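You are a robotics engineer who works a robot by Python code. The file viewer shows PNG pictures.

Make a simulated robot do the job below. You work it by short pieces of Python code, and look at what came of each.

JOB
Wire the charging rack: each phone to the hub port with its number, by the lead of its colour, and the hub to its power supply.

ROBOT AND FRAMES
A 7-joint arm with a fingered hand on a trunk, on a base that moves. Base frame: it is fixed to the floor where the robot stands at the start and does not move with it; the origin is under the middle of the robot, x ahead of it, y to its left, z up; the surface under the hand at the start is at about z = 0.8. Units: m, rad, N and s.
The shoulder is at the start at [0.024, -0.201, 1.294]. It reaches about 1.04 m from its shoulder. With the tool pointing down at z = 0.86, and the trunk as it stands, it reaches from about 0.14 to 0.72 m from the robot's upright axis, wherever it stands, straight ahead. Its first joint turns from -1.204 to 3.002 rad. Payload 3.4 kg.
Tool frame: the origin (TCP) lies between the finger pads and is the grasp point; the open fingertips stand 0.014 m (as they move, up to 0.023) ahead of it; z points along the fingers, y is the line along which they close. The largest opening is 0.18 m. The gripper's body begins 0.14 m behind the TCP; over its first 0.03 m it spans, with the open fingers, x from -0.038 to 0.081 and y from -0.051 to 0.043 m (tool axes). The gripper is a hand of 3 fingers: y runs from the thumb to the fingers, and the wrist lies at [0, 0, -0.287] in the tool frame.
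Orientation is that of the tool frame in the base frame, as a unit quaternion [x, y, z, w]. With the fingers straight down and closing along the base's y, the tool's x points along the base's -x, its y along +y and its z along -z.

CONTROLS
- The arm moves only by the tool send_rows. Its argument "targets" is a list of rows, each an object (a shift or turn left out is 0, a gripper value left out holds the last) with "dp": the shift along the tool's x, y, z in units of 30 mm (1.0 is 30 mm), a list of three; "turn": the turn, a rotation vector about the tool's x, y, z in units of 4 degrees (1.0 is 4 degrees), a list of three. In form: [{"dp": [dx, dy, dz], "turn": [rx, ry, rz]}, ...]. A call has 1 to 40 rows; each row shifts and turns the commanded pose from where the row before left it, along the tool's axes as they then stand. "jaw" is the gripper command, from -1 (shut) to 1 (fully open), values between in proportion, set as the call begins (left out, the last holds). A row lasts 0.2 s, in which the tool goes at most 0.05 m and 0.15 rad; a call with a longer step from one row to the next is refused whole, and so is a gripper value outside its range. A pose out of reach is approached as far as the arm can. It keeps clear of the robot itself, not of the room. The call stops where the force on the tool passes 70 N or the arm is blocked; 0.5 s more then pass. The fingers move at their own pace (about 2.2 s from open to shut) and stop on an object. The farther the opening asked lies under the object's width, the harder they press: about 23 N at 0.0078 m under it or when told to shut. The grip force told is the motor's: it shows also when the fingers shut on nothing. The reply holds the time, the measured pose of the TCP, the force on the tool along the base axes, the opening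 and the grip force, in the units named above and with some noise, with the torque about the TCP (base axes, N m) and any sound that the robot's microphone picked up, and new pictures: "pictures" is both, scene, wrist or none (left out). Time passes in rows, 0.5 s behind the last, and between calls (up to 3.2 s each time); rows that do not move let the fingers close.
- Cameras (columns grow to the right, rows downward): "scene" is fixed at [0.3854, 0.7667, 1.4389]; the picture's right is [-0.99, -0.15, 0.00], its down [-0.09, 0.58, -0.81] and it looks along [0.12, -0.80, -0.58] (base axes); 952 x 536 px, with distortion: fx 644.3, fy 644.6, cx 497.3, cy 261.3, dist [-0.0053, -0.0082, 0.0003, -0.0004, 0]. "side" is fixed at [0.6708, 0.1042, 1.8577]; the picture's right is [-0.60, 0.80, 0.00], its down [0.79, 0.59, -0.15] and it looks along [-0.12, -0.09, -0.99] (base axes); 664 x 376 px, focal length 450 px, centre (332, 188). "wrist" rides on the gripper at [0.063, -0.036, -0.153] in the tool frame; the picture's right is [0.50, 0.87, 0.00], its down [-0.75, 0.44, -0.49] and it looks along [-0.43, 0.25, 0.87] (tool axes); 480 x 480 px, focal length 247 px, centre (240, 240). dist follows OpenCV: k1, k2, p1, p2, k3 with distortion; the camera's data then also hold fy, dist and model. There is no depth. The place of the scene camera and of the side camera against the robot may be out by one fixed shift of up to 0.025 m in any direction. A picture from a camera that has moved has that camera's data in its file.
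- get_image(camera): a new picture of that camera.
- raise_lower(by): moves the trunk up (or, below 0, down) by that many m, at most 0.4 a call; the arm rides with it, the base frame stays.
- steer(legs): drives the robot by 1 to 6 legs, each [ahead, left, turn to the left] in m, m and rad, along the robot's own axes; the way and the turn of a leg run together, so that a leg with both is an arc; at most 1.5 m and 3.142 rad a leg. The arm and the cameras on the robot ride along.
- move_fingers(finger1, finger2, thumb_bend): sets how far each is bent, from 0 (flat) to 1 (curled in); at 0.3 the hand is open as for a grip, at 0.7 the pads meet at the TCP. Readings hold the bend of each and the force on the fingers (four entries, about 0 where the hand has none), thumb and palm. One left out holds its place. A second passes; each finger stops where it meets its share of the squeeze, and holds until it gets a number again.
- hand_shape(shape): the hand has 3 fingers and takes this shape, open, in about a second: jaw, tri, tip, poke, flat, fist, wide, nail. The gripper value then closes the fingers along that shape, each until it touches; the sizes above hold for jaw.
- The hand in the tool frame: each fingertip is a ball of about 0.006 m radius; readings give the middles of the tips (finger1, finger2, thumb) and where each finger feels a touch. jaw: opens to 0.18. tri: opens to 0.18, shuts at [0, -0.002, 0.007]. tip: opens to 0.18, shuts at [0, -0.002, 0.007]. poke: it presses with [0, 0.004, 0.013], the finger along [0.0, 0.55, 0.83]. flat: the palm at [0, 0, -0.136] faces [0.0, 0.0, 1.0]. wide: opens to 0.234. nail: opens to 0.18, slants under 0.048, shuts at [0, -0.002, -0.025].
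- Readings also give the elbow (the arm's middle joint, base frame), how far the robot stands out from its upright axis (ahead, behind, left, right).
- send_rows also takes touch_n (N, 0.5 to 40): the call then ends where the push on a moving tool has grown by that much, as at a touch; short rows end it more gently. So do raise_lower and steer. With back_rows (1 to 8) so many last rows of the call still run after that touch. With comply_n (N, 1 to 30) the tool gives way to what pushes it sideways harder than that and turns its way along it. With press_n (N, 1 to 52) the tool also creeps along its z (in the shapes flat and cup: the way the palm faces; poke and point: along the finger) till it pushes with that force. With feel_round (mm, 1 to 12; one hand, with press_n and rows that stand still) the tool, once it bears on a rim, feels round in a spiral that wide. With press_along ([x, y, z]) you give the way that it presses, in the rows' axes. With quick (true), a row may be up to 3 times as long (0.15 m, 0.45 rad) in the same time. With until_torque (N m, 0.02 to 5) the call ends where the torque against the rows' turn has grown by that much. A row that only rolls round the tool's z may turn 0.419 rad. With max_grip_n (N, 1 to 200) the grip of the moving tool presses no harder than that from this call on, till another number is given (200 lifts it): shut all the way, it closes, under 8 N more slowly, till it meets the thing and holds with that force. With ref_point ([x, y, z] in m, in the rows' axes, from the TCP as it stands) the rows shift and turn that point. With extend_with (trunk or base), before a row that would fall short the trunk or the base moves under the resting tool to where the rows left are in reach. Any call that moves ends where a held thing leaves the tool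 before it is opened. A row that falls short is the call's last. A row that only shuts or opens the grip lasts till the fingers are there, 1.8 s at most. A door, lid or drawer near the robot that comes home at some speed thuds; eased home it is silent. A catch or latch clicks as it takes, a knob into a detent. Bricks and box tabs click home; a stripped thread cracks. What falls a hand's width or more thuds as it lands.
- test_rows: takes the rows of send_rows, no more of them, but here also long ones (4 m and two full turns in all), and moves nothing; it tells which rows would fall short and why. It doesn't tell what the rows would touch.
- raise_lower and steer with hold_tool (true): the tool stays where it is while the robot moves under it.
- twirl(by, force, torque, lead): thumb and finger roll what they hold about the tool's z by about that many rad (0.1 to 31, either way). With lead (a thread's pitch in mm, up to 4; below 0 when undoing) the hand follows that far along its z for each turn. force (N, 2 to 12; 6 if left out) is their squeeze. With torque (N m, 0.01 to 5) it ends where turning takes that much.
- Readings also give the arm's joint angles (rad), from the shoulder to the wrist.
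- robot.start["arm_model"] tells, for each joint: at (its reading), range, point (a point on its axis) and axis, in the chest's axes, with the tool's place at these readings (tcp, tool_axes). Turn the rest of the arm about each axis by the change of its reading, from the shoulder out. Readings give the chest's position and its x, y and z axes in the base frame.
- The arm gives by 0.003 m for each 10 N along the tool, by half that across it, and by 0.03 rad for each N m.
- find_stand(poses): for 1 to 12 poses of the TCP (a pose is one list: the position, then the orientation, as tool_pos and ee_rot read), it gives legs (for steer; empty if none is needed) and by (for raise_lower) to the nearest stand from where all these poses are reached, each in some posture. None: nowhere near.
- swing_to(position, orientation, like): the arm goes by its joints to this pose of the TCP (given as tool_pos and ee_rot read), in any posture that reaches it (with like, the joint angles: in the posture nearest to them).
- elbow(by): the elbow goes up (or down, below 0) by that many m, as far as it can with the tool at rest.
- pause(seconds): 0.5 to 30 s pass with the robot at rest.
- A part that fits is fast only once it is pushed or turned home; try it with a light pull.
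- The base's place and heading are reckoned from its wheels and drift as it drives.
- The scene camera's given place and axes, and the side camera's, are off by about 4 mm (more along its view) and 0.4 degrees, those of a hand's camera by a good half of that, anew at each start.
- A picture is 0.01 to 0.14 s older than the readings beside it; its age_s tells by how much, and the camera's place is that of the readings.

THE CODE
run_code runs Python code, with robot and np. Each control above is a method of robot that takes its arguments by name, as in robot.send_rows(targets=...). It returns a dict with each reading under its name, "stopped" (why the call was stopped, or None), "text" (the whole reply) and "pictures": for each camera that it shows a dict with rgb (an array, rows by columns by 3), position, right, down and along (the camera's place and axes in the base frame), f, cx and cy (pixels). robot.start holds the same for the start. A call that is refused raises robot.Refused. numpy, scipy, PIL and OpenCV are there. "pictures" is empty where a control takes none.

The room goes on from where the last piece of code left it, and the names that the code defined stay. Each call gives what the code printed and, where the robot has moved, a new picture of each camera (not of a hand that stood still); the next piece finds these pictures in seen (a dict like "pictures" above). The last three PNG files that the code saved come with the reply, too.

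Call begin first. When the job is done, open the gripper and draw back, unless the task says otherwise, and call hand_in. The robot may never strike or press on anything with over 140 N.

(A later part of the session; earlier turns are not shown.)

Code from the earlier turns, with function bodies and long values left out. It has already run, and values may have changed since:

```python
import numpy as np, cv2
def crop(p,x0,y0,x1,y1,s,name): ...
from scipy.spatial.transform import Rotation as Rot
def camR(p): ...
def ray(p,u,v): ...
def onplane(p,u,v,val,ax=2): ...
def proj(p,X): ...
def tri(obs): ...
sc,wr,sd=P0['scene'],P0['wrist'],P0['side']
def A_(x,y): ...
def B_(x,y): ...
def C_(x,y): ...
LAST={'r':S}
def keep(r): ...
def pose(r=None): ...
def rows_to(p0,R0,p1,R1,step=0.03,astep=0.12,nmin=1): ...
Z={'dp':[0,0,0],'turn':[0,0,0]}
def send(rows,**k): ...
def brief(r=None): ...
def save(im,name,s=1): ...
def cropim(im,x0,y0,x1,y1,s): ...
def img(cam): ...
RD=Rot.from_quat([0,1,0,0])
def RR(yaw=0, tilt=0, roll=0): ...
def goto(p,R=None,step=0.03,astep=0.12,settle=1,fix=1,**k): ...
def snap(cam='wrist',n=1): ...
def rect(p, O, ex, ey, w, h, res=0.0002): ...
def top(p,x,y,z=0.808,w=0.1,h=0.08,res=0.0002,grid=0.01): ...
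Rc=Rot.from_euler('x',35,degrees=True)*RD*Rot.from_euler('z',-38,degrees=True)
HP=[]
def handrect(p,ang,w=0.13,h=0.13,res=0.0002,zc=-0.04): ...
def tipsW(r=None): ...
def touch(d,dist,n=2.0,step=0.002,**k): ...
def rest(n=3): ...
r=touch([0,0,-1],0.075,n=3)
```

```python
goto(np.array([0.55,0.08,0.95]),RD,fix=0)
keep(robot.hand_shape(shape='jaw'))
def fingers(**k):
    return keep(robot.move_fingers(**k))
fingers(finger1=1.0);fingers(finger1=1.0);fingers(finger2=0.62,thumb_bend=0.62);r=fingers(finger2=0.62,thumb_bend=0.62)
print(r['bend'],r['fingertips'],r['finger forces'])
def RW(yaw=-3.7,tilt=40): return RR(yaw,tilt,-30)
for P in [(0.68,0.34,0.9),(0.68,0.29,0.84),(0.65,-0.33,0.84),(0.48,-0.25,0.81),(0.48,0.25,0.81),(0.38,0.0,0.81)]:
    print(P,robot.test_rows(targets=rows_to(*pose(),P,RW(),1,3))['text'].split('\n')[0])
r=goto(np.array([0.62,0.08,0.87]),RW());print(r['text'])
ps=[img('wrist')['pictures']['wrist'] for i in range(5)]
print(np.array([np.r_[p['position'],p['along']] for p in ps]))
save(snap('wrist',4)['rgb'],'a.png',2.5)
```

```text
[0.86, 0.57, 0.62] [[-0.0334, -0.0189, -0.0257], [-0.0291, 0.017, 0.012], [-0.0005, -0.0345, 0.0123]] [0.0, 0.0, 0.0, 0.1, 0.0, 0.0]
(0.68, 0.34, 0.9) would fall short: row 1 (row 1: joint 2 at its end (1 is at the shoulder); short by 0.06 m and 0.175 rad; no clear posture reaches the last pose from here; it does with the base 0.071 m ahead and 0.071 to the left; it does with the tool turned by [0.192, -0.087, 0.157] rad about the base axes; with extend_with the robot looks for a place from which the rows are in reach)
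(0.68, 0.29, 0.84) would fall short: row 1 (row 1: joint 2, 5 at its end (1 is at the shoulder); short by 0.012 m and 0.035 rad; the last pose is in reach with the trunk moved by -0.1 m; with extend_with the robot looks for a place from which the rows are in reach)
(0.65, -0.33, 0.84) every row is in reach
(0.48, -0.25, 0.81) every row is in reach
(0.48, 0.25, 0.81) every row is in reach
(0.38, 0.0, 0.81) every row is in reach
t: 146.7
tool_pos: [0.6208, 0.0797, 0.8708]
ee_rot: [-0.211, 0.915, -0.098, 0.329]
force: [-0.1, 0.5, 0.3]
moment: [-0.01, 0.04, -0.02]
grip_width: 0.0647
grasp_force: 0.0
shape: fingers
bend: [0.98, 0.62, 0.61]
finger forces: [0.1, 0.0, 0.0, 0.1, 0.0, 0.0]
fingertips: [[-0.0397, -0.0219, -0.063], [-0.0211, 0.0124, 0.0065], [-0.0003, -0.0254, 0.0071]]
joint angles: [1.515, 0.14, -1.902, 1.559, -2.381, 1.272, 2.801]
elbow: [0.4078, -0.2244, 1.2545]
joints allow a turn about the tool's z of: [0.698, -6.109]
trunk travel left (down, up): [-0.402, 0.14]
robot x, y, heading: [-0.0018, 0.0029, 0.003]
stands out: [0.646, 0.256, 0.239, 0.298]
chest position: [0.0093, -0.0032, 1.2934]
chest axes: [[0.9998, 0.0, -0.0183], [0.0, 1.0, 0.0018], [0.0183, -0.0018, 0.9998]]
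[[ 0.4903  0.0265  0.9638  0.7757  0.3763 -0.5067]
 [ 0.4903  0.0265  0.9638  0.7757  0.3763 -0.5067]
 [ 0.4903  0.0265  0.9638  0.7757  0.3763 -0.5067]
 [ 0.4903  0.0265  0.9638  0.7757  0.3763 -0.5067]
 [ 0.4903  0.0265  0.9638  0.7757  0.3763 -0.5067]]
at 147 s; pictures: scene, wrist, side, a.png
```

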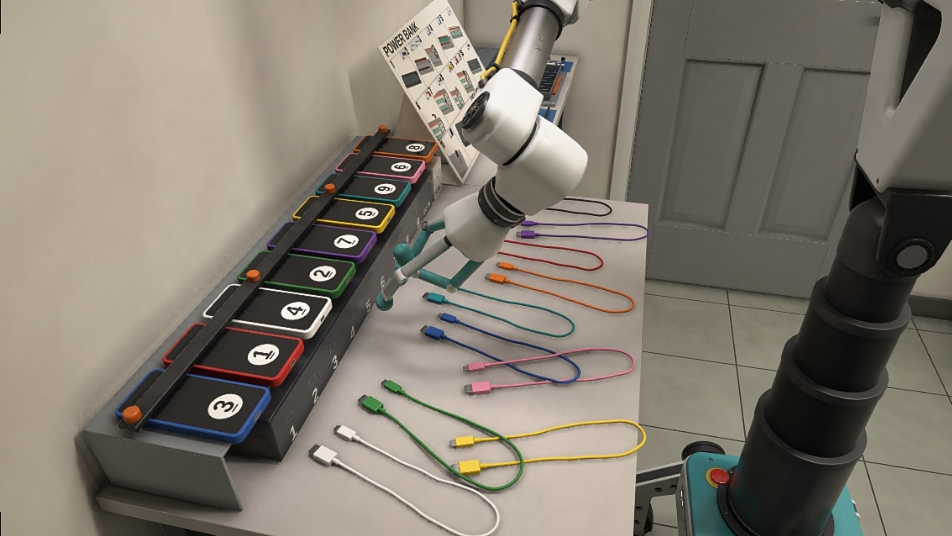

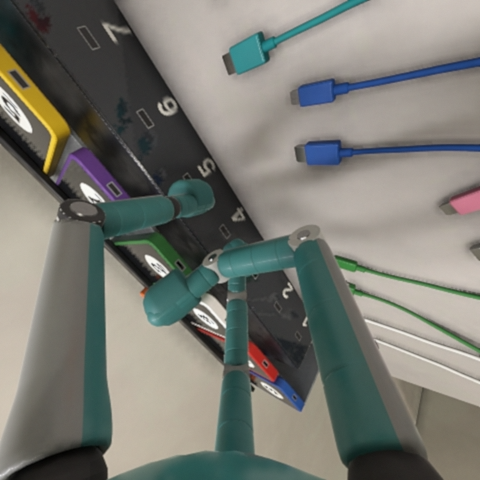

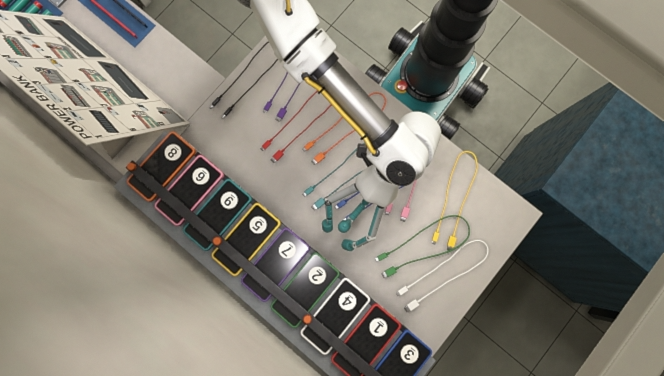

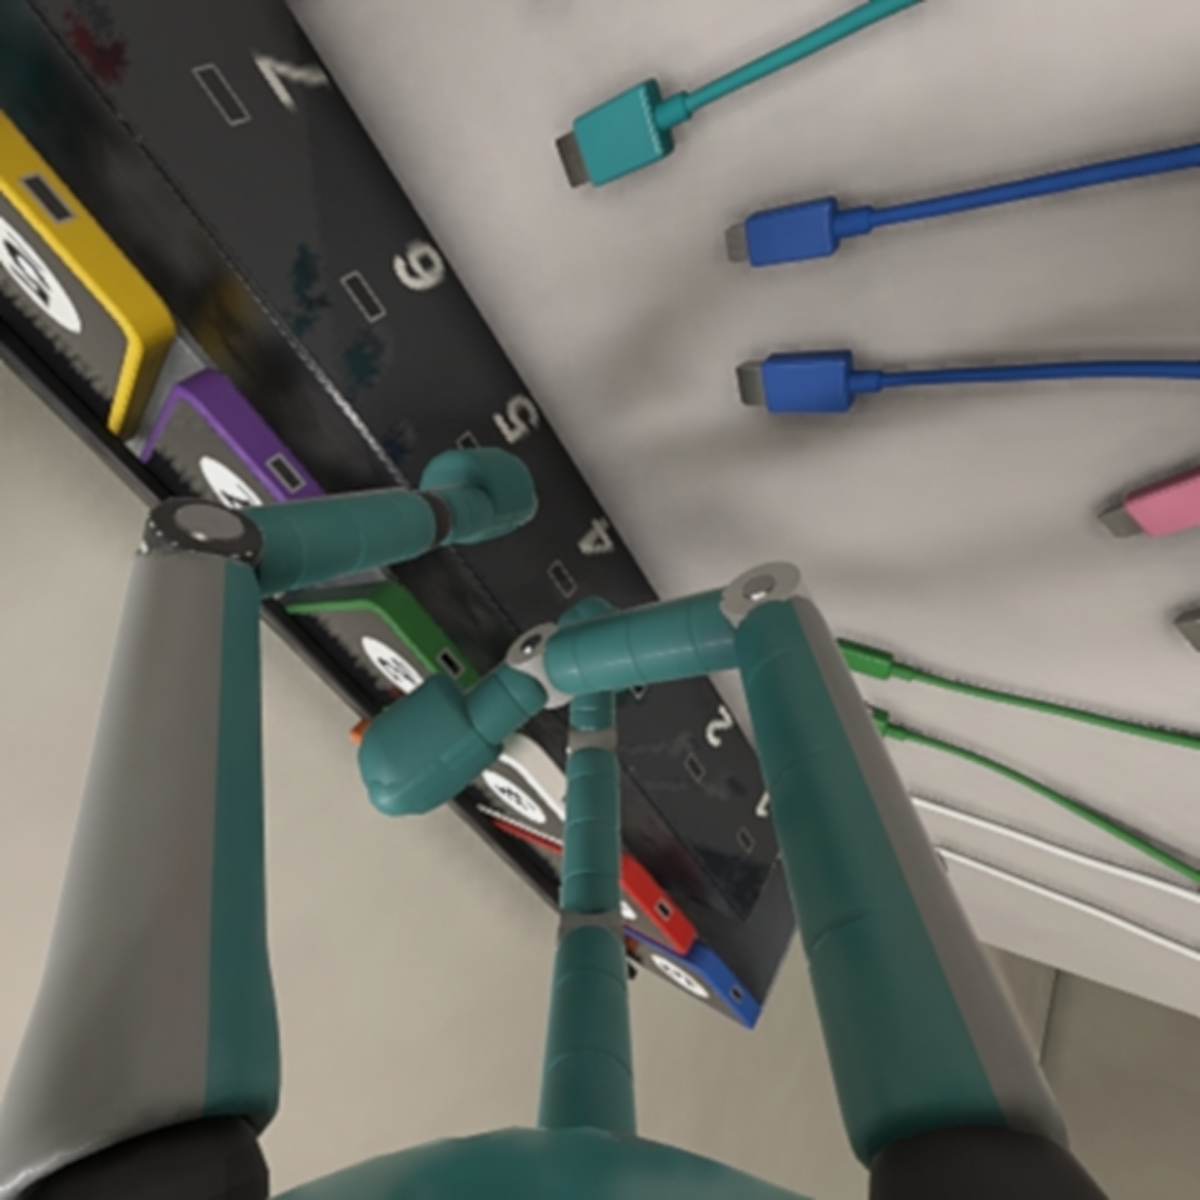

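```python
save(sd['rgb'][:300,340:],'a.png',3.5)
save(wr['rgb'][:240,220:],'b.png',4)
print(tri([(sd,610,83),(wr,440,38)]))
for uv in [(610,83),(542,190),(497,183),(664,140)]: print(uv,onplane(sd,*uv,0.0),onplane(sd,*uv,0.75))
for uv in [(440,38),(407,85),(392,100)]: print(uv,onplane(wr,*uv,0.0),onplane(wr,*uv,0.75))
print(onplane(sd,543,213,0.8),onplane(sd,289,12,0.8))
def q(R): return R.as_quat().tolist()
print(robot.find_stand(poses=[[0.69,0.34,0.9]+q(RW()),[0.69,0.29,0.84]+q(RW()),[0.65,-0.33,0.84]+q(RW()),[0.48,-0.25,0.81]+q(RW()),[0.48,0.25,0.81]+q(RW())])['text'])
```

```text
(array([-0.0789,  0.337 ,  0.5977]), array([0.1506, 0.1506]))
(610, 83) [-0.6342  0.6283  0.    ] [-0.1074  0.4167  0.75  ]
(542, 190) [-0.0656  0.6466  0.    ] [0.2317 0.4276 0.75  ]
(497, 183) [0.0219 0.4799 0.    ] [0.2839 0.3282 0.75  ]
(664, 140) [-0.5548  0.9445  0.    ] [-0.06    0.6053  0.75  ]
(440, 38) [-0.2427  0.477   0.    ] [0.1085 0.1285 0.75  ]
(407, 85) [-0.058  0.489  0.   ] [0.1874 0.1336 0.75  ]
(392, 100) [0.0176 0.4754 0.    ] [0.2196 0.1278 0.75  ]
[0.2962 0.4446 0.8   ] [ 0.2512 -0.344   0.8   ]
legs: [[0.075, 0.15, 0.0]]
by: 0.0
at 147 s; pictures: scene, wrist, side, a.png, b.png
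```

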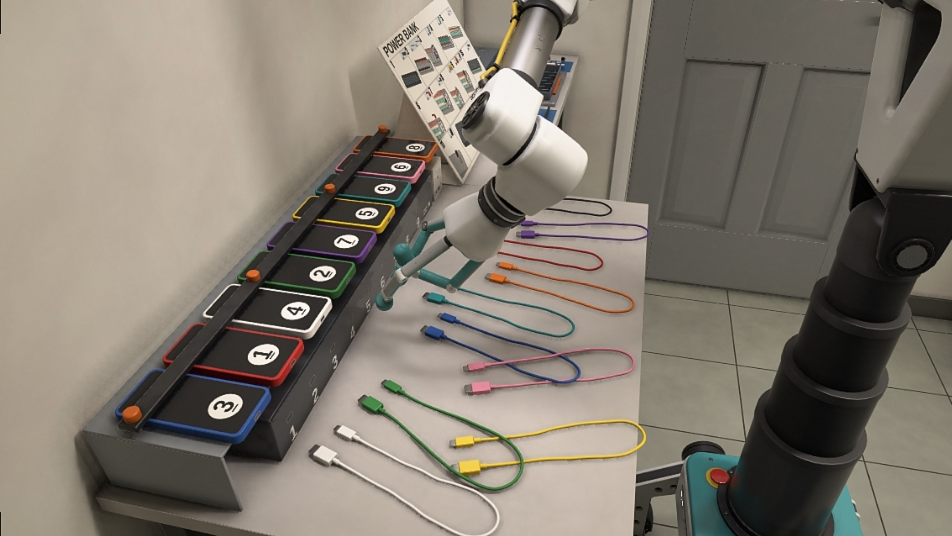

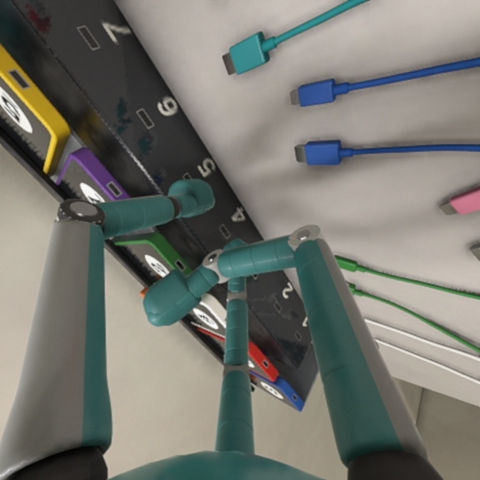

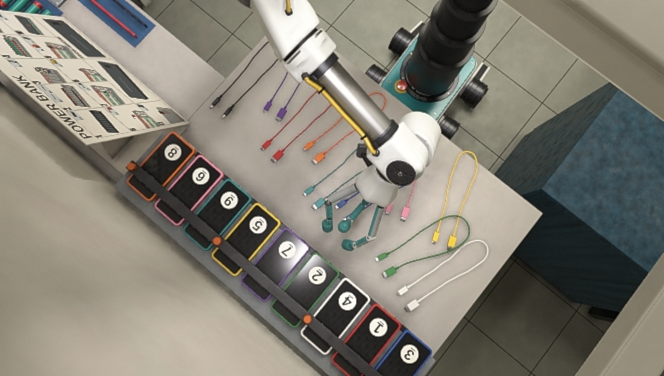

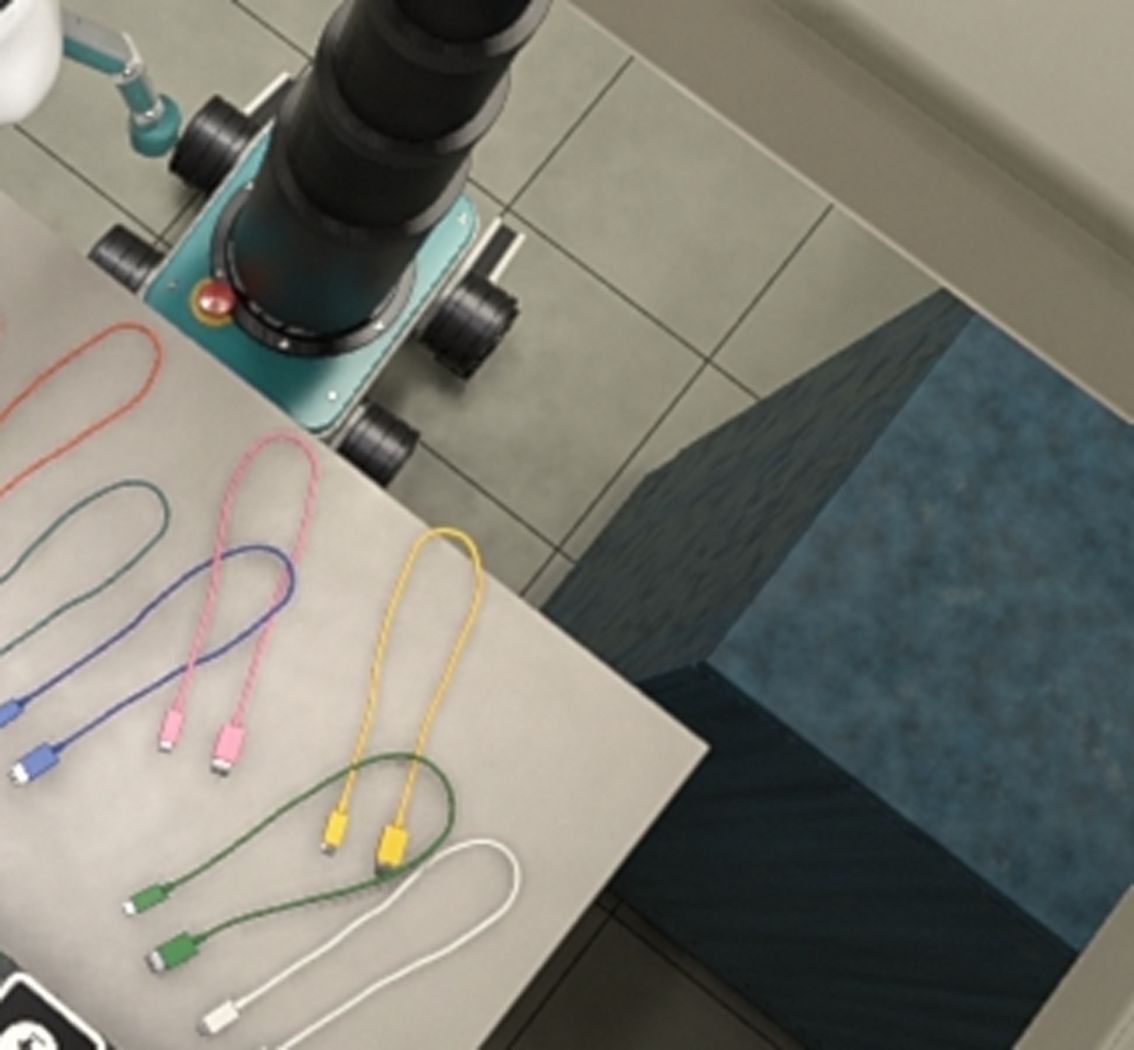

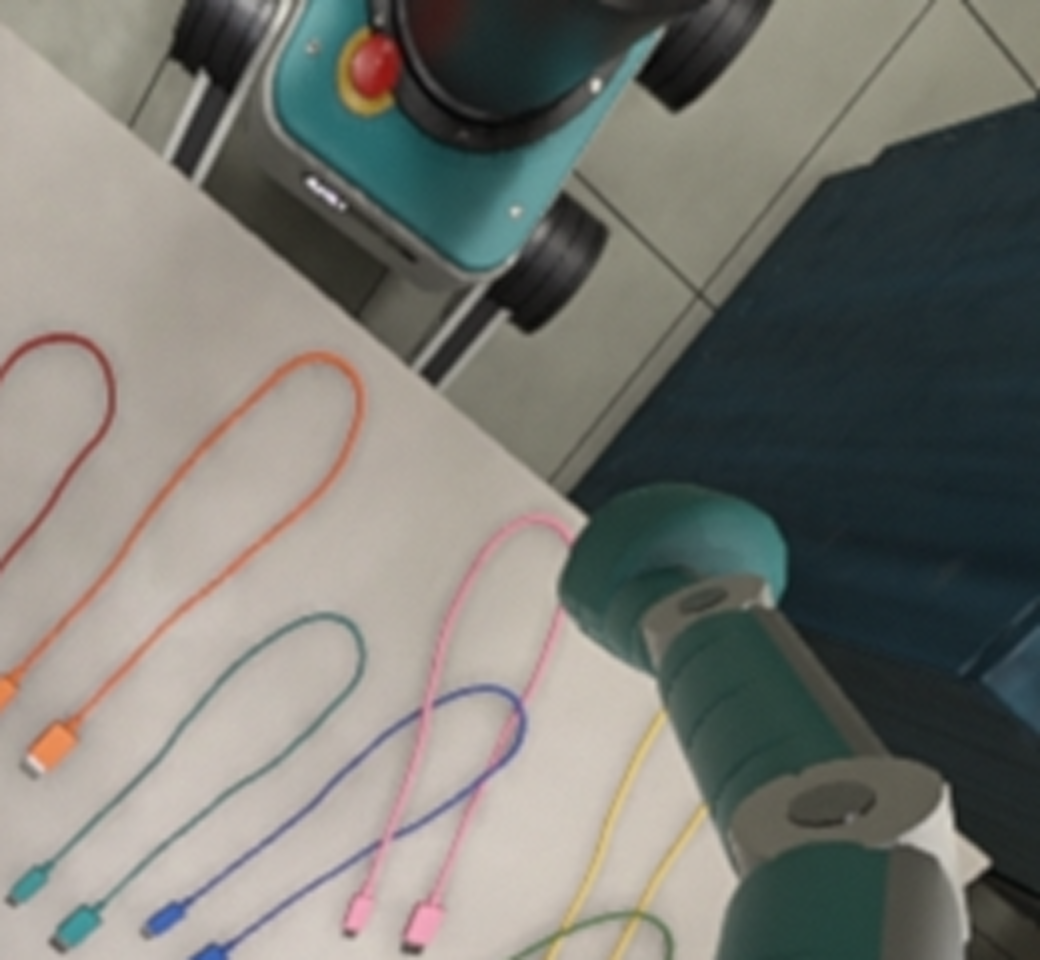

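```python
goto(np.array([0.55,0.0,1.0]),RW(),fix=0)
r=keep(robot.steer(legs=[[0.025,0.16,0]]));print(r['text'])
for P in [(0.69,0.34,0.9),(0.70,0.29,0.84),(0.65,-0.33,0.84),(0.56,-0.34,0.81),(0.48,-0.25,0.81),(0.48,0.25,0.81),(0.38,0.0,0.81)]:
  for t in(30,40):
    print(P,t,robot.test_rows(targets=rows_to(*pose(),P,RW(tilt=t),1,3))['text'].split('\n')[0])
```

```text
t: 150.8
tool_pos: [0.5764, 0.1449, 0.9998]
ee_rot: [-0.214, 0.916, -0.094, 0.326]
force: [0.2, -1.0, 0.6]
moment: [0.07, 0.04, 0.07]
grip_width: 0.0703
grasp_force: 0.1
shape: fingers
bend: [1.0, 0.62, 0.61]
finger forces: [0.0, 0.0, 0.0, 0.0, 0.0, 0.0]
fingertips: [[-0.0386, -0.0221, -0.0698], [-0.0211, 0.0124, 0.0065], [-0.0003, -0.0254, 0.0071]]
joint angles: [1.777, 0.415, -1.827, 2.021, -2.192, 1.433, 2.817]
elbow: [0.4065, -0.1731, 1.3449]
trunk travel left (down, up): [-0.39, 0.152]
robot x, y, heading: [0.0293, 0.1604, 0.006]
stands out: [0.577, 0.273, 0.252, 0.412]
chest position: [0.0339, 0.1438, 1.284]
chest axes: [[0.9998, 0.0006, -0.0209], [-0.0004, 0.9999, 0.0116], [0.0209, -0.0116, 0.9997]]
(0.69, 0.34, 0.9) 30 every row is in reach
(0.69, 0.34, 0.9) 40 every row is in reach
(0.7, 0.29, 0.84) 30 every row is in reach
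(0.7, 0.29, 0.84) 40 every row is in reach
(0.65, -0.33, 0.84) 30 every row is in reach
(0.65, -0.33, 0.84) 40 every row is in reach
(0.56, -0.34, 0.81) 30 every row is in reach
(0.56, -0.34, 0.81) 40 every row is in reach
(0.48, -0.25, 0.81) 30 every row is in reach
(0.48, -0.25, 0.81) 40 every row is in reach
(0.48, 0.25, 0.81) 30 every row is in reach
(0.48, 0.25, 0.81) 40 every row is in reach
(0.38, 0.0, 0.81) 30 every row is in reach
(0.38, 0.0, 0.81) 40 would fall short: row 1 (row 1: joint 5, 7 at its end (1 is at the shoulder); short by 0.033 m and 0.017 rad; another posture of the arm reaches the last pose; with extend_with the robot looks for a place from which the rows are in reach)
at 151 s; pictures: scene, wrist, side
```

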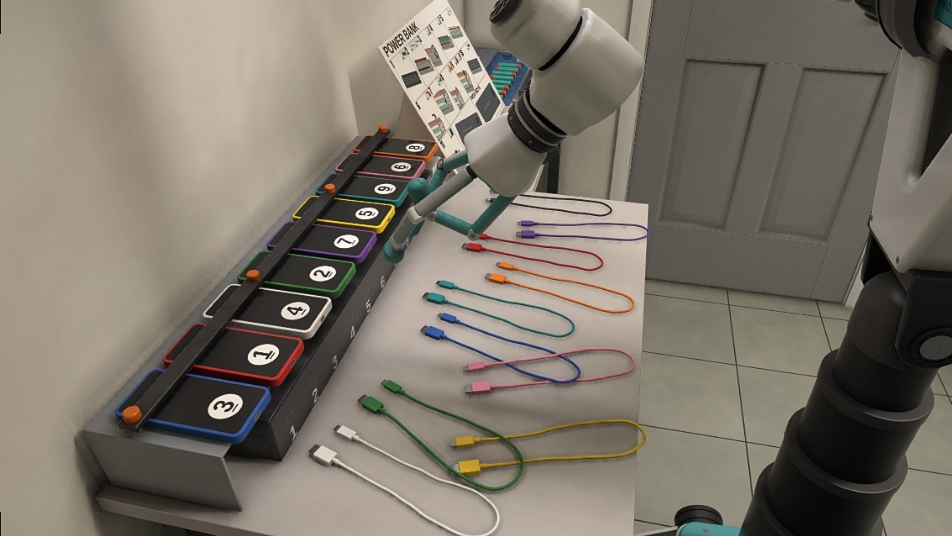

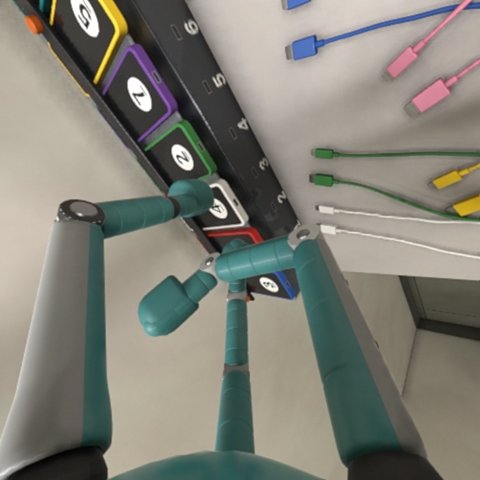

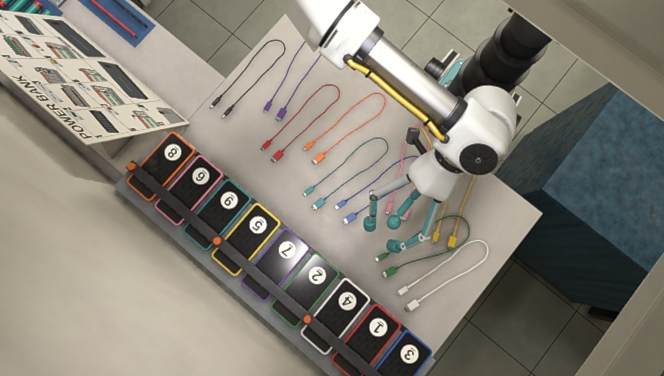

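```python
def facex(y): return 0.6868+0.0647*y
def shot(n=3):
    r=rest(2); p=snap('wrist',n); p['r']={k:v for k,v in r.items() if k not in('pictures','text')}; return p
CAL=[]
plan=[(0.36,0.93,-4,40,0.07),(0.36,0.88,15,35,0.06),(0.28,0.9,10,55,0.06),(0.22,0.87,-4,30,0.05),(0.16,0.95,-25,25,0.08),(0.10,0.9,5,60,0.06),(0.05,0.87,-4,35,0.05),(0.0,0.96,20,30,0.07),(-0.06,0.9,-20,45,0.06),(-0.12,0.87,-4,35,0.05),(-0.17,0.92,-10,60,0.06),(-0.22,0.87,-4,30,0.06),(-0.26,0.93,-25,40,0.09)]
for y,z,yaw,t,d in plan:
    P=np.array([facex(y)-d,y,z]);R=RW(yaw,t)
    tx=robot.test_rows(targets=rows_to(*pose(),P,R,0.03,0.12))['text'].split('\n')[0]
    if 'every row' not in tx: print('skip',y,tx[:150]);continue
    r=goto(P,R,fix=0,step=0.025,astep=0.1)
    if r['stopped']:break
    CAL.append(shot());print(P,r['tool_pos'],r['joint angles'],r['chest position'],r['robot x, y, heading'])
def sheet(ims,nc):
    ims=list(ims)
    while len(ims)%nc: ims.append(np.zeros_like(ims[0]))
    return np.vstack([np.hstack(ims[i:i+nc]) for i in range(0,len(ims),nc)])
save(sheet([p['rgb'] for p in CAL],4),'a.png')
```

```text
[0.6401 0.36   0.93  ] [0.6416, 0.3658, 0.928] [1.541, -0.155, -1.796, 1.271, -2.267, 1.363, 2.7] [0.0335, 0.1537, 1.2941] [0.0292, 0.1603, 0.006]
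[0.6501 0.36   0.88  ] [0.6509, 0.3608, 0.8821] [1.499, -0.014, -1.833, 1.307, -2.21, 1.07, 2.365] [0.0334, 0.154, 1.2923] [0.0228, 0.1575, 0.001]
[0.6449 0.28   0.9   ] [0.6452, 0.2788, 0.8973] [1.508, 0.14, -1.96, 1.733, -2.744, 1.267, 2.876] [0.0339, 0.1549, 1.2935] [0.0227, 0.1576, 0.001]
[0.651 0.22  0.87 ] [0.6485, 0.2217, 0.8736] [1.524, 0.204, -1.838, 1.471, -2.152, 1.218, 2.573] [0.0347, 0.1544, 1.2897] [0.0228, 0.1575, 0.001]
[0.6172 0.16   0.95  ] [0.6211, 0.1585, 0.9473] [1.616, 0.295, -1.752, 1.56, -1.979, 1.466, 2.805] [0.0343, 0.1539, 1.2935] [0.0227, 0.1575, 0.001]
skip 0.1 would fall short: row 7 (row 7: joint 5, 7 at its end (1 is at the shoulder); short by 0.006 m and 0.07 rad; another posture of the arm reaches the la
[0.64 0.05 0.87] [0.6376, 0.0519, 0.8716] [1.576, 0.604, -1.941, 1.815, -2.339, 1.124, 2.623] [0.0334, 0.1508, 1.2905] [0.0227, 0.1575, 0.001]
[0.6168 0.     0.96  ] [0.6176, -0.0022, 0.9583] [1.805, 0.915, -2.011, 1.888, -1.911, 0.869, 1.826] [0.0334, 0.1505, 1.293] [0.0226, 0.1576, 0.001]
[ 0.6229 -0.06    0.9   ] [0.6213, -0.0604, 0.9003] [1.555, 0.778, -1.939, 1.998, -2.571, 1.358, 2.889] [0.0334, 0.1528, 1.2961] [0.0228, 0.1576, 0.001]
[ 0.629 -0.12   0.87 ] [0.6275, -0.1215, 0.8704] [1.688, 1.005, -2.084, 1.88, -2.306, 0.876, 2.346] [0.0339, 0.1504, 1.2868] [0.0227, 0.1576, 0.001]
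skip -0.17 would fall short: row 4 (row 4: joint 5 at its end (1 is at the shoulder); short by 0.018 m and 0.105 rad; another posture of the arm reaches the last
[ 0.6126 -0.22    0.87  ] [0.6149, -0.2228, 0.8676] [1.735, 1.176, -2.159, 1.747, -2.066, 0.737, 1.97] [0.0323, 0.1503, 1.2954] [0.0227, 0.1576, 0.001]
[ 0.58 -0.26  0.93] [0.579, -0.2568, 0.9347] [1.773, 1.302, -2.049, 2.037, -2.388, 1.096, 2.496] [0.0319, 0.1505, 1.2954] [0.0226, 0.1576, 0.001]
at 177 s; pictures: scene, wrist, side, a.png
```

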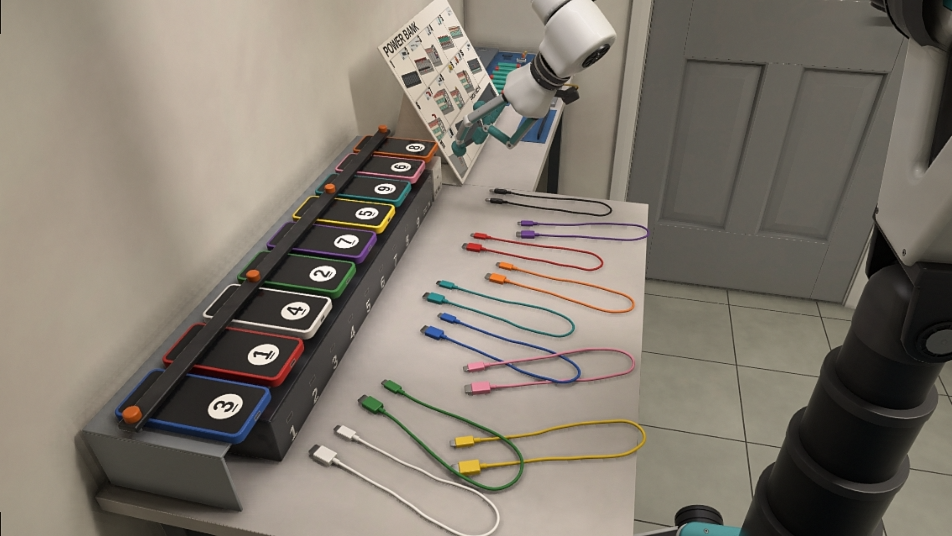

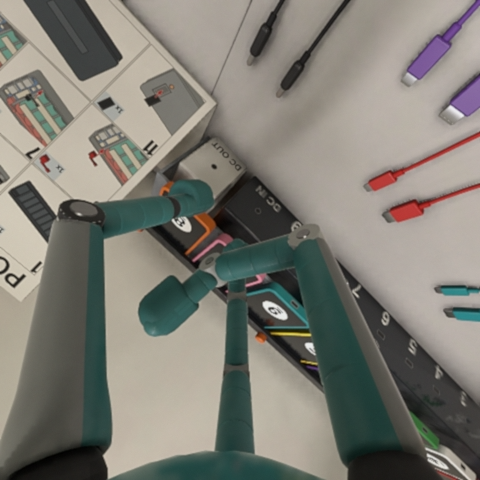

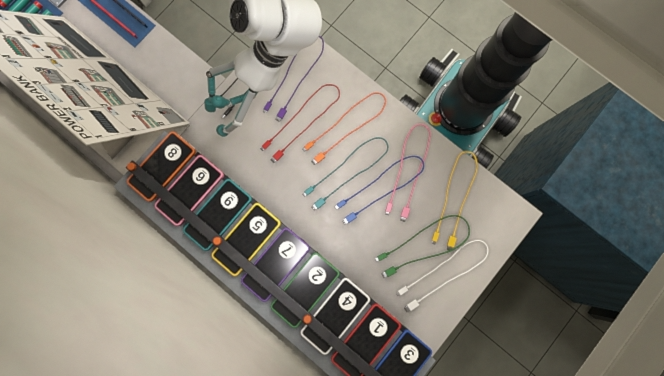

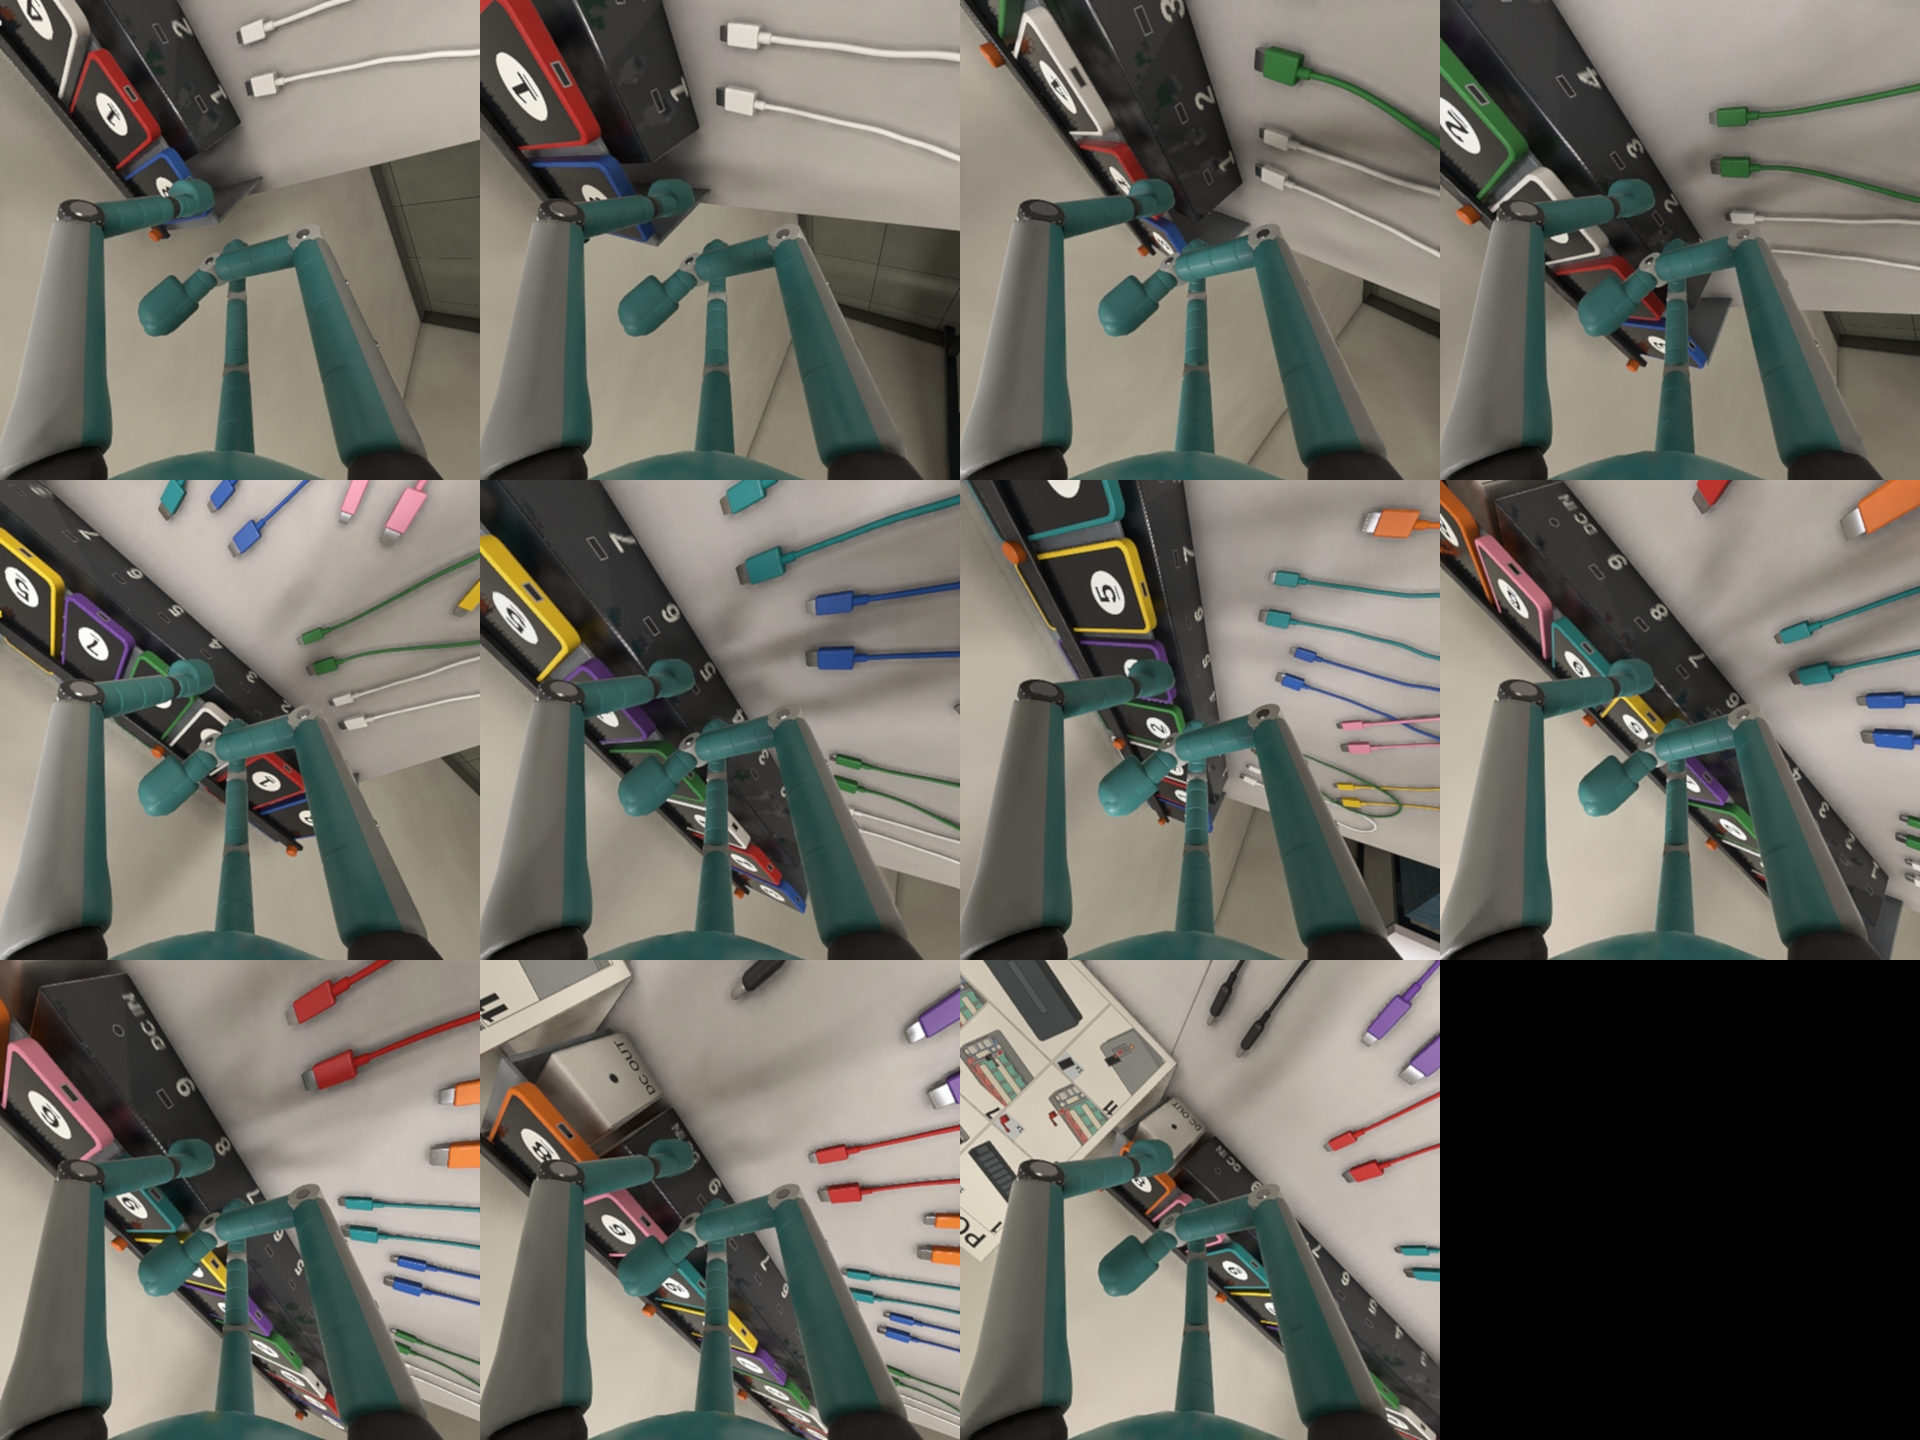

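```python
YAW=np.arctan(0.0647)*-1
def frame(yaw): return np.array([np.cos(yaw),np.sin(yaw),0]),np.array([-np.sin(yaw),np.cos(yaw),0]),np.array([0,0,1.])
eF,eL,eU=frame(YAW)
def face(p,y,z=0.86,dx=0,w=0.16,h=0.13,res=0.0004,grid=0.01):
    O=np.array([facex(y)+dx,y,z]);im=rect(p,O,-eL,-eU,w,h,res).copy();ny,nx=im.shape[:2]
    if grid:
        for gz in np.arange(np.ceil((z-h/2)/grid),np.floor((z+h/2)/grid)+1):
            for gy in np.arange(np.ceil((y-w/2)/grid),np.floor((y+w/2)/grid)+1):
                u=int(round((y-gy*grid)/eL[1]/res+(nx-1)/2));v=int(round((z-gz*grid)/res+(ny-1)/2))
                im[max(v,0):v+1,max(u,0):u+1]=(255,0,255)
                if v<grid/res-1 and gy%2==0: cv2.putText(im,'%d'%round(gy*grid*1000),(u-12,12),0,0.35,(0,255,255),1)
                if u<grid/res-1: cv2.putText(im,'%d'%round(gz*grid*1000),(0,v+4),0,0.35,(0,255,255),1)
    return im
ys=[0.27,0.27,0.2,0.12,0.03,-0.04,-0.06,-0.19,-0.22,-0.31,-0.29]
save(sheet([face(p,y) for p,y in zip(CAL,ys)],4),'a.png')
for i in range(8):
    r=keep(robot.pause(seconds=0.5));print(r['t'],r['tool_pos'],r['chest position'],r['robot x, y, heading'])
```

```text
177.1 [0.5787, -0.2568, 0.9345] [0.0315, 0.15, 1.2948] [0.0227, 0.1575, 0.001]
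177.6 [0.5787, -0.2568, 0.9346] [0.0315, 0.15, 1.2948] [0.0228, 0.1575, 0.001]
178.1 [0.5787, -0.2568, 0.9346] [0.0315, 0.15, 1.2948] [0.0227, 0.1575, 0.001]
178.7 [0.5787, -0.2569, 0.9346] [0.0315, 0.15, 1.2948] [0.0227, 0.1575, 0.001]
179.2 [0.5786, -0.2568, 0.9346] [0.0315, 0.15, 1.2948] [0.0227, 0.1575, 0.001]
179.7 [0.5787, -0.2568, 0.9346] [0.0315, 0.15, 1.2948] [0.0227, 0.1575, 0.001]
180.2 [0.5787, -0.2568, 0.9346] [0.0315, 0.15, 1.2948] [0.0227, 0.1575, 0.001]
180.7 [0.5787, -0.2568, 0.9346] [0.0315, 0.15, 1.2948] [0.0227, 0.1575, 0.001]
at 181 s; pictures: scene, wrist, side, a.png
```

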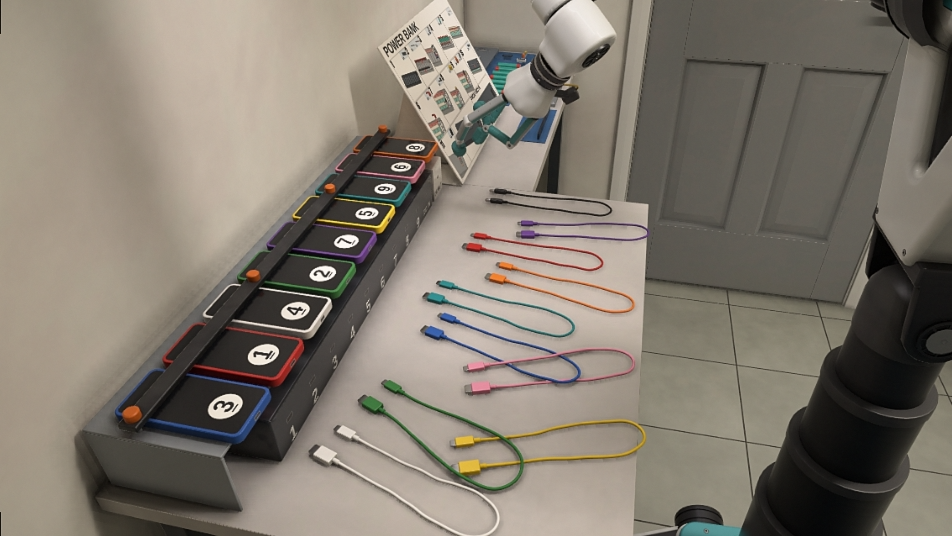

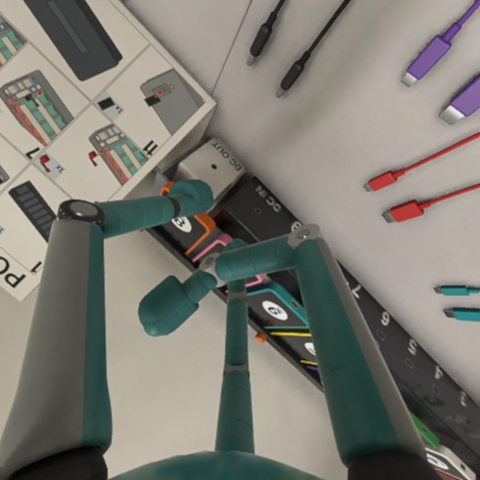

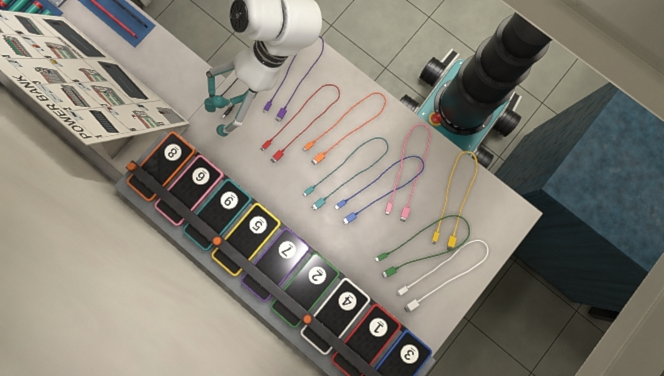

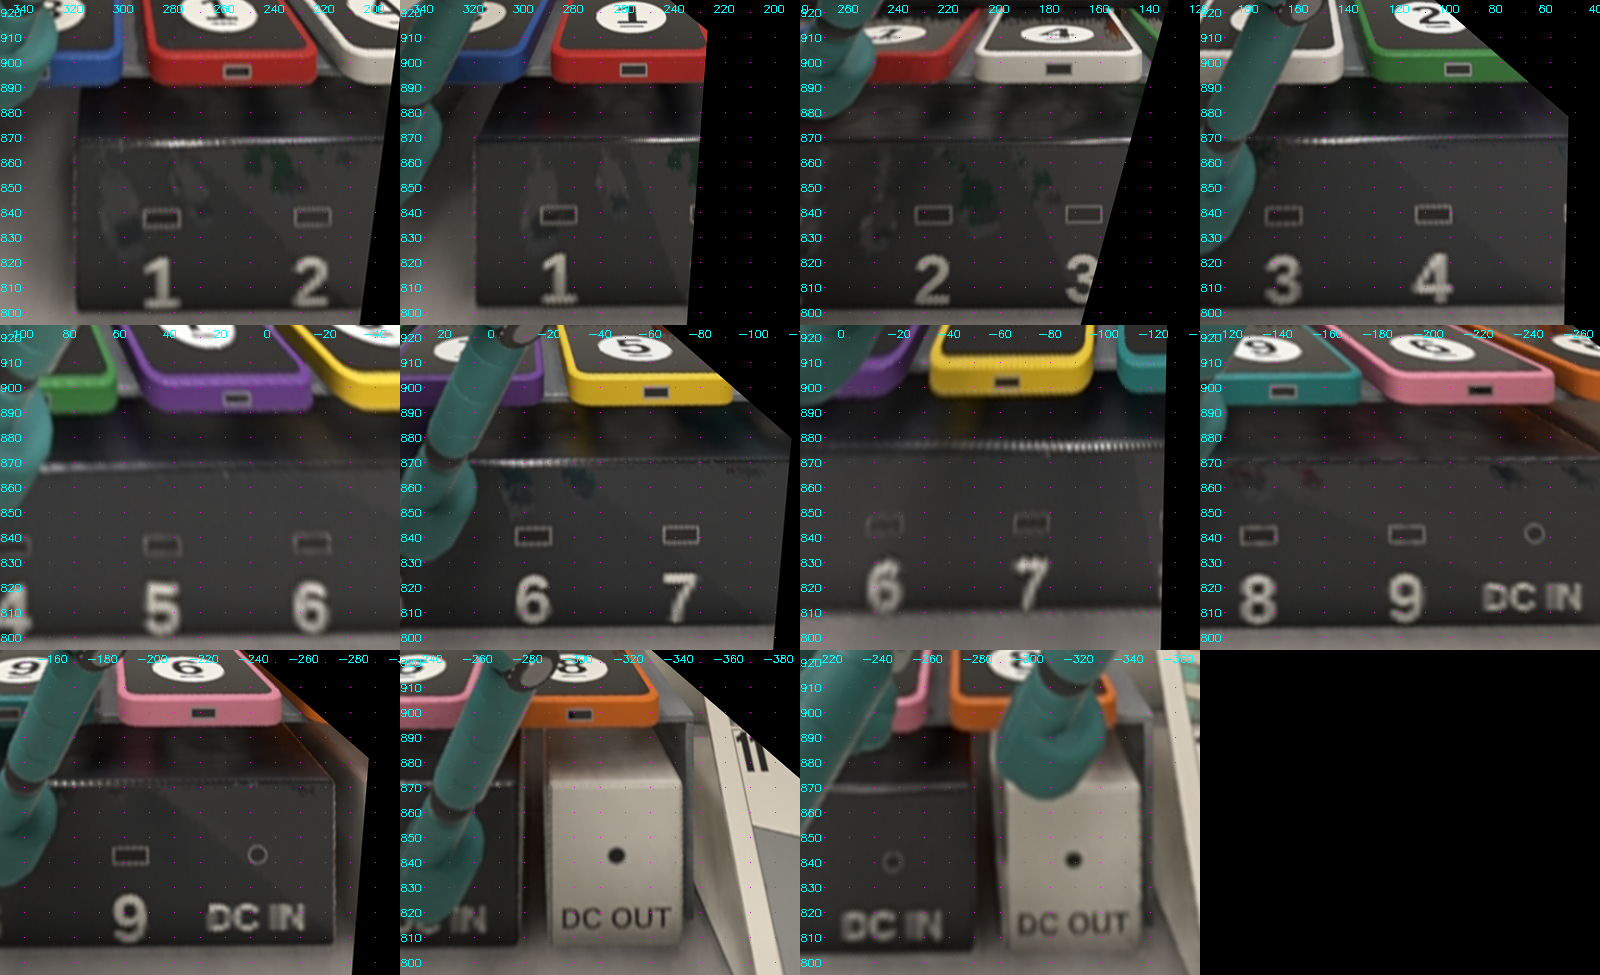

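```python
def wait(s=1.0): return keep(robot.pause(seconds=s))
def shot(n=3,s=1.0):
    r=wait(s); p=snap('wrist',n); p['r']={k:v for k,v in r.items() if k not in('pictures','text')}; return p
def reach(P,R,step=0.03):
    rows=rows_to(*pose(),P,R,step,0.12)
    if len(rows)>40: rows=rows_to(*pose(),P,R,1,3)
    tx=robot.test_rows(targets=rows)['text'].split('\n')[0]
    return ('every row' in tx),tx
plan=[(-0.22,0.90,-35,35,0.08,-30),(-0.16,0.88,-4,35,0.05,-30),(-0.10,0.9,0,5,0.11,-10),(-0.05,0.88,-4,35,0.05,-30),(0.0,0.9,-4,25,0.07,-90),(0.02,0.93,-4,30,0.08,-150),(0.1,0.88,-4,35,0.05,-60),(0.12,0.88,-4,35,0.05,-30),(0.2,0.9,0,5,0.11,-10),(0.27,0.88,-4,35,0.05,-30),(0.25,0.92,-4,40,0.06,-100),(0.33,0.92,-4,35,0.08,-150),(0.40,0.92,-4,35,0.05,-30)]
for y,z,yaw,t,d,ro in plan:
    P=np.array([facex(y)-d,y,z]);R=RR(yaw,t,ro)
    ok,tx=reach(P,R)
    if not ok: print('skip',y,tx[:150]);continue
    r=goto(P,R,fix=0,step=0.025,astep=0.1)
    if r['stopped']:break
    CAL.append(shot());print(P,r['tool_pos'],LAST['r']['tool_pos'],r['joint angles'],r['robot x, y, heading'])
save(sheet([p['rgb'] for p in CAL[11:]],4),'a.png')
```

```text
[ 0.5926 -0.22    0.9   ] [0.5932, -0.2197, 0.8999] [0.594, -0.2189, 0.8995] [1.751, 1.073, -2.073, 1.923, -2.288, 1.21, 2.745] [0.0229, 0.1575, 0.001]
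[ 0.6264 -0.16    0.88  ] [0.6287, -0.1595, 0.8797] [0.6286, -0.1595, 0.8796] [1.792, 1.068, -2.176, 1.861, -2.236, 0.813, 2.257] [0.0228, 0.1575, 0.001]
[ 0.5703 -0.1     0.9   ] [0.5709, -0.0976, 0.9021] [0.5711, -0.0976, 0.9016] [1.792, 0.92, -2.079, 1.655, -1.536, 1.147, 2.108] [0.0228, 0.1575, 0.001]
[ 0.6336 -0.05    0.88  ] [0.6325, -0.053, 0.8756] [0.6326, -0.0531, 0.8752] [1.751, 0.82, -2.131, 1.892, -2.295, 0.948, 2.529] [0.0228, 0.1575, 0.001]
[0.6168 0.     0.9   ] [0.6161, -0.0007, 0.9007] [0.6162, -0.0005, 0.9009] [1.873, 0.668, -2.196, 1.815, -1.941, 0.951, 1.375] [0.0228, 0.1576, 0.001]
[0.6081 0.02   0.93  ] [0.6077, 0.0207, 0.9325] [0.6077, 0.0203, 0.9324] [1.955, 0.627, -2.206, 1.925, -2.021, 0.998, 0.503] [0.0227, 0.1576, 0.001]
[0.6433 0.1    0.88  ] [0.643, 0.0986, 0.8798] [0.644, 0.1, 0.8794] [1.548, 0.511, -1.857, 1.77, -2.316, 1.21, 2.082] [0.0228, 0.1575, 0.001]
[0.6446 0.12   0.88  ] [0.6436, 0.121, 0.8802] [0.6437, 0.1208, 0.8801] [1.44, 0.494, -1.717, 1.747, -2.361, 1.29, 2.548] [0.0227, 0.1576, 0.001]
[0.5897 0.2    0.9   ] [0.5882, 0.1988, 0.8991] [0.5885, 0.1989, 0.8988] [1.382, 0.295, -1.531, 1.365, -1.841, 1.475, 2.473] [0.0228, 0.1575, 0.001]
[0.6543 0.27   0.88  ] [0.6552, 0.2696, 0.8802] [0.6551, 0.2695, 0.88] [1.428, 0.108, -1.728, 1.422, -2.332, 1.318, 2.597] [0.0227, 0.1575, 0.001]
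[0.643 0.25  0.92 ] [0.6429, 0.251, 0.9199] [0.6429, 0.2509, 0.9198] [1.669, 0.086, -1.965, 1.573, -2.229, 1.251, 1.614] [0.0228, 0.1575, 0.001]
[0.6282 0.33   0.92  ] [0.6274, 0.3303, 0.9196] [0.6273, 0.3303, 0.9195] [1.751, -0.126, -2.028, 1.368, -1.97, 1.171, 0.702] [0.0227, 0.1576, 0.001]
[0.6627 0.4    0.92  ] [0.6636, 0.3999, 0.9208] [0.6635, 0.3998, 0.9206] [1.518, -0.239, -1.744, 1.031, -2.168, 1.307, 2.527] [0.0228, 0.1575, 0.001]
at 225 s; pictures: scene, wrist, side, a.png
```

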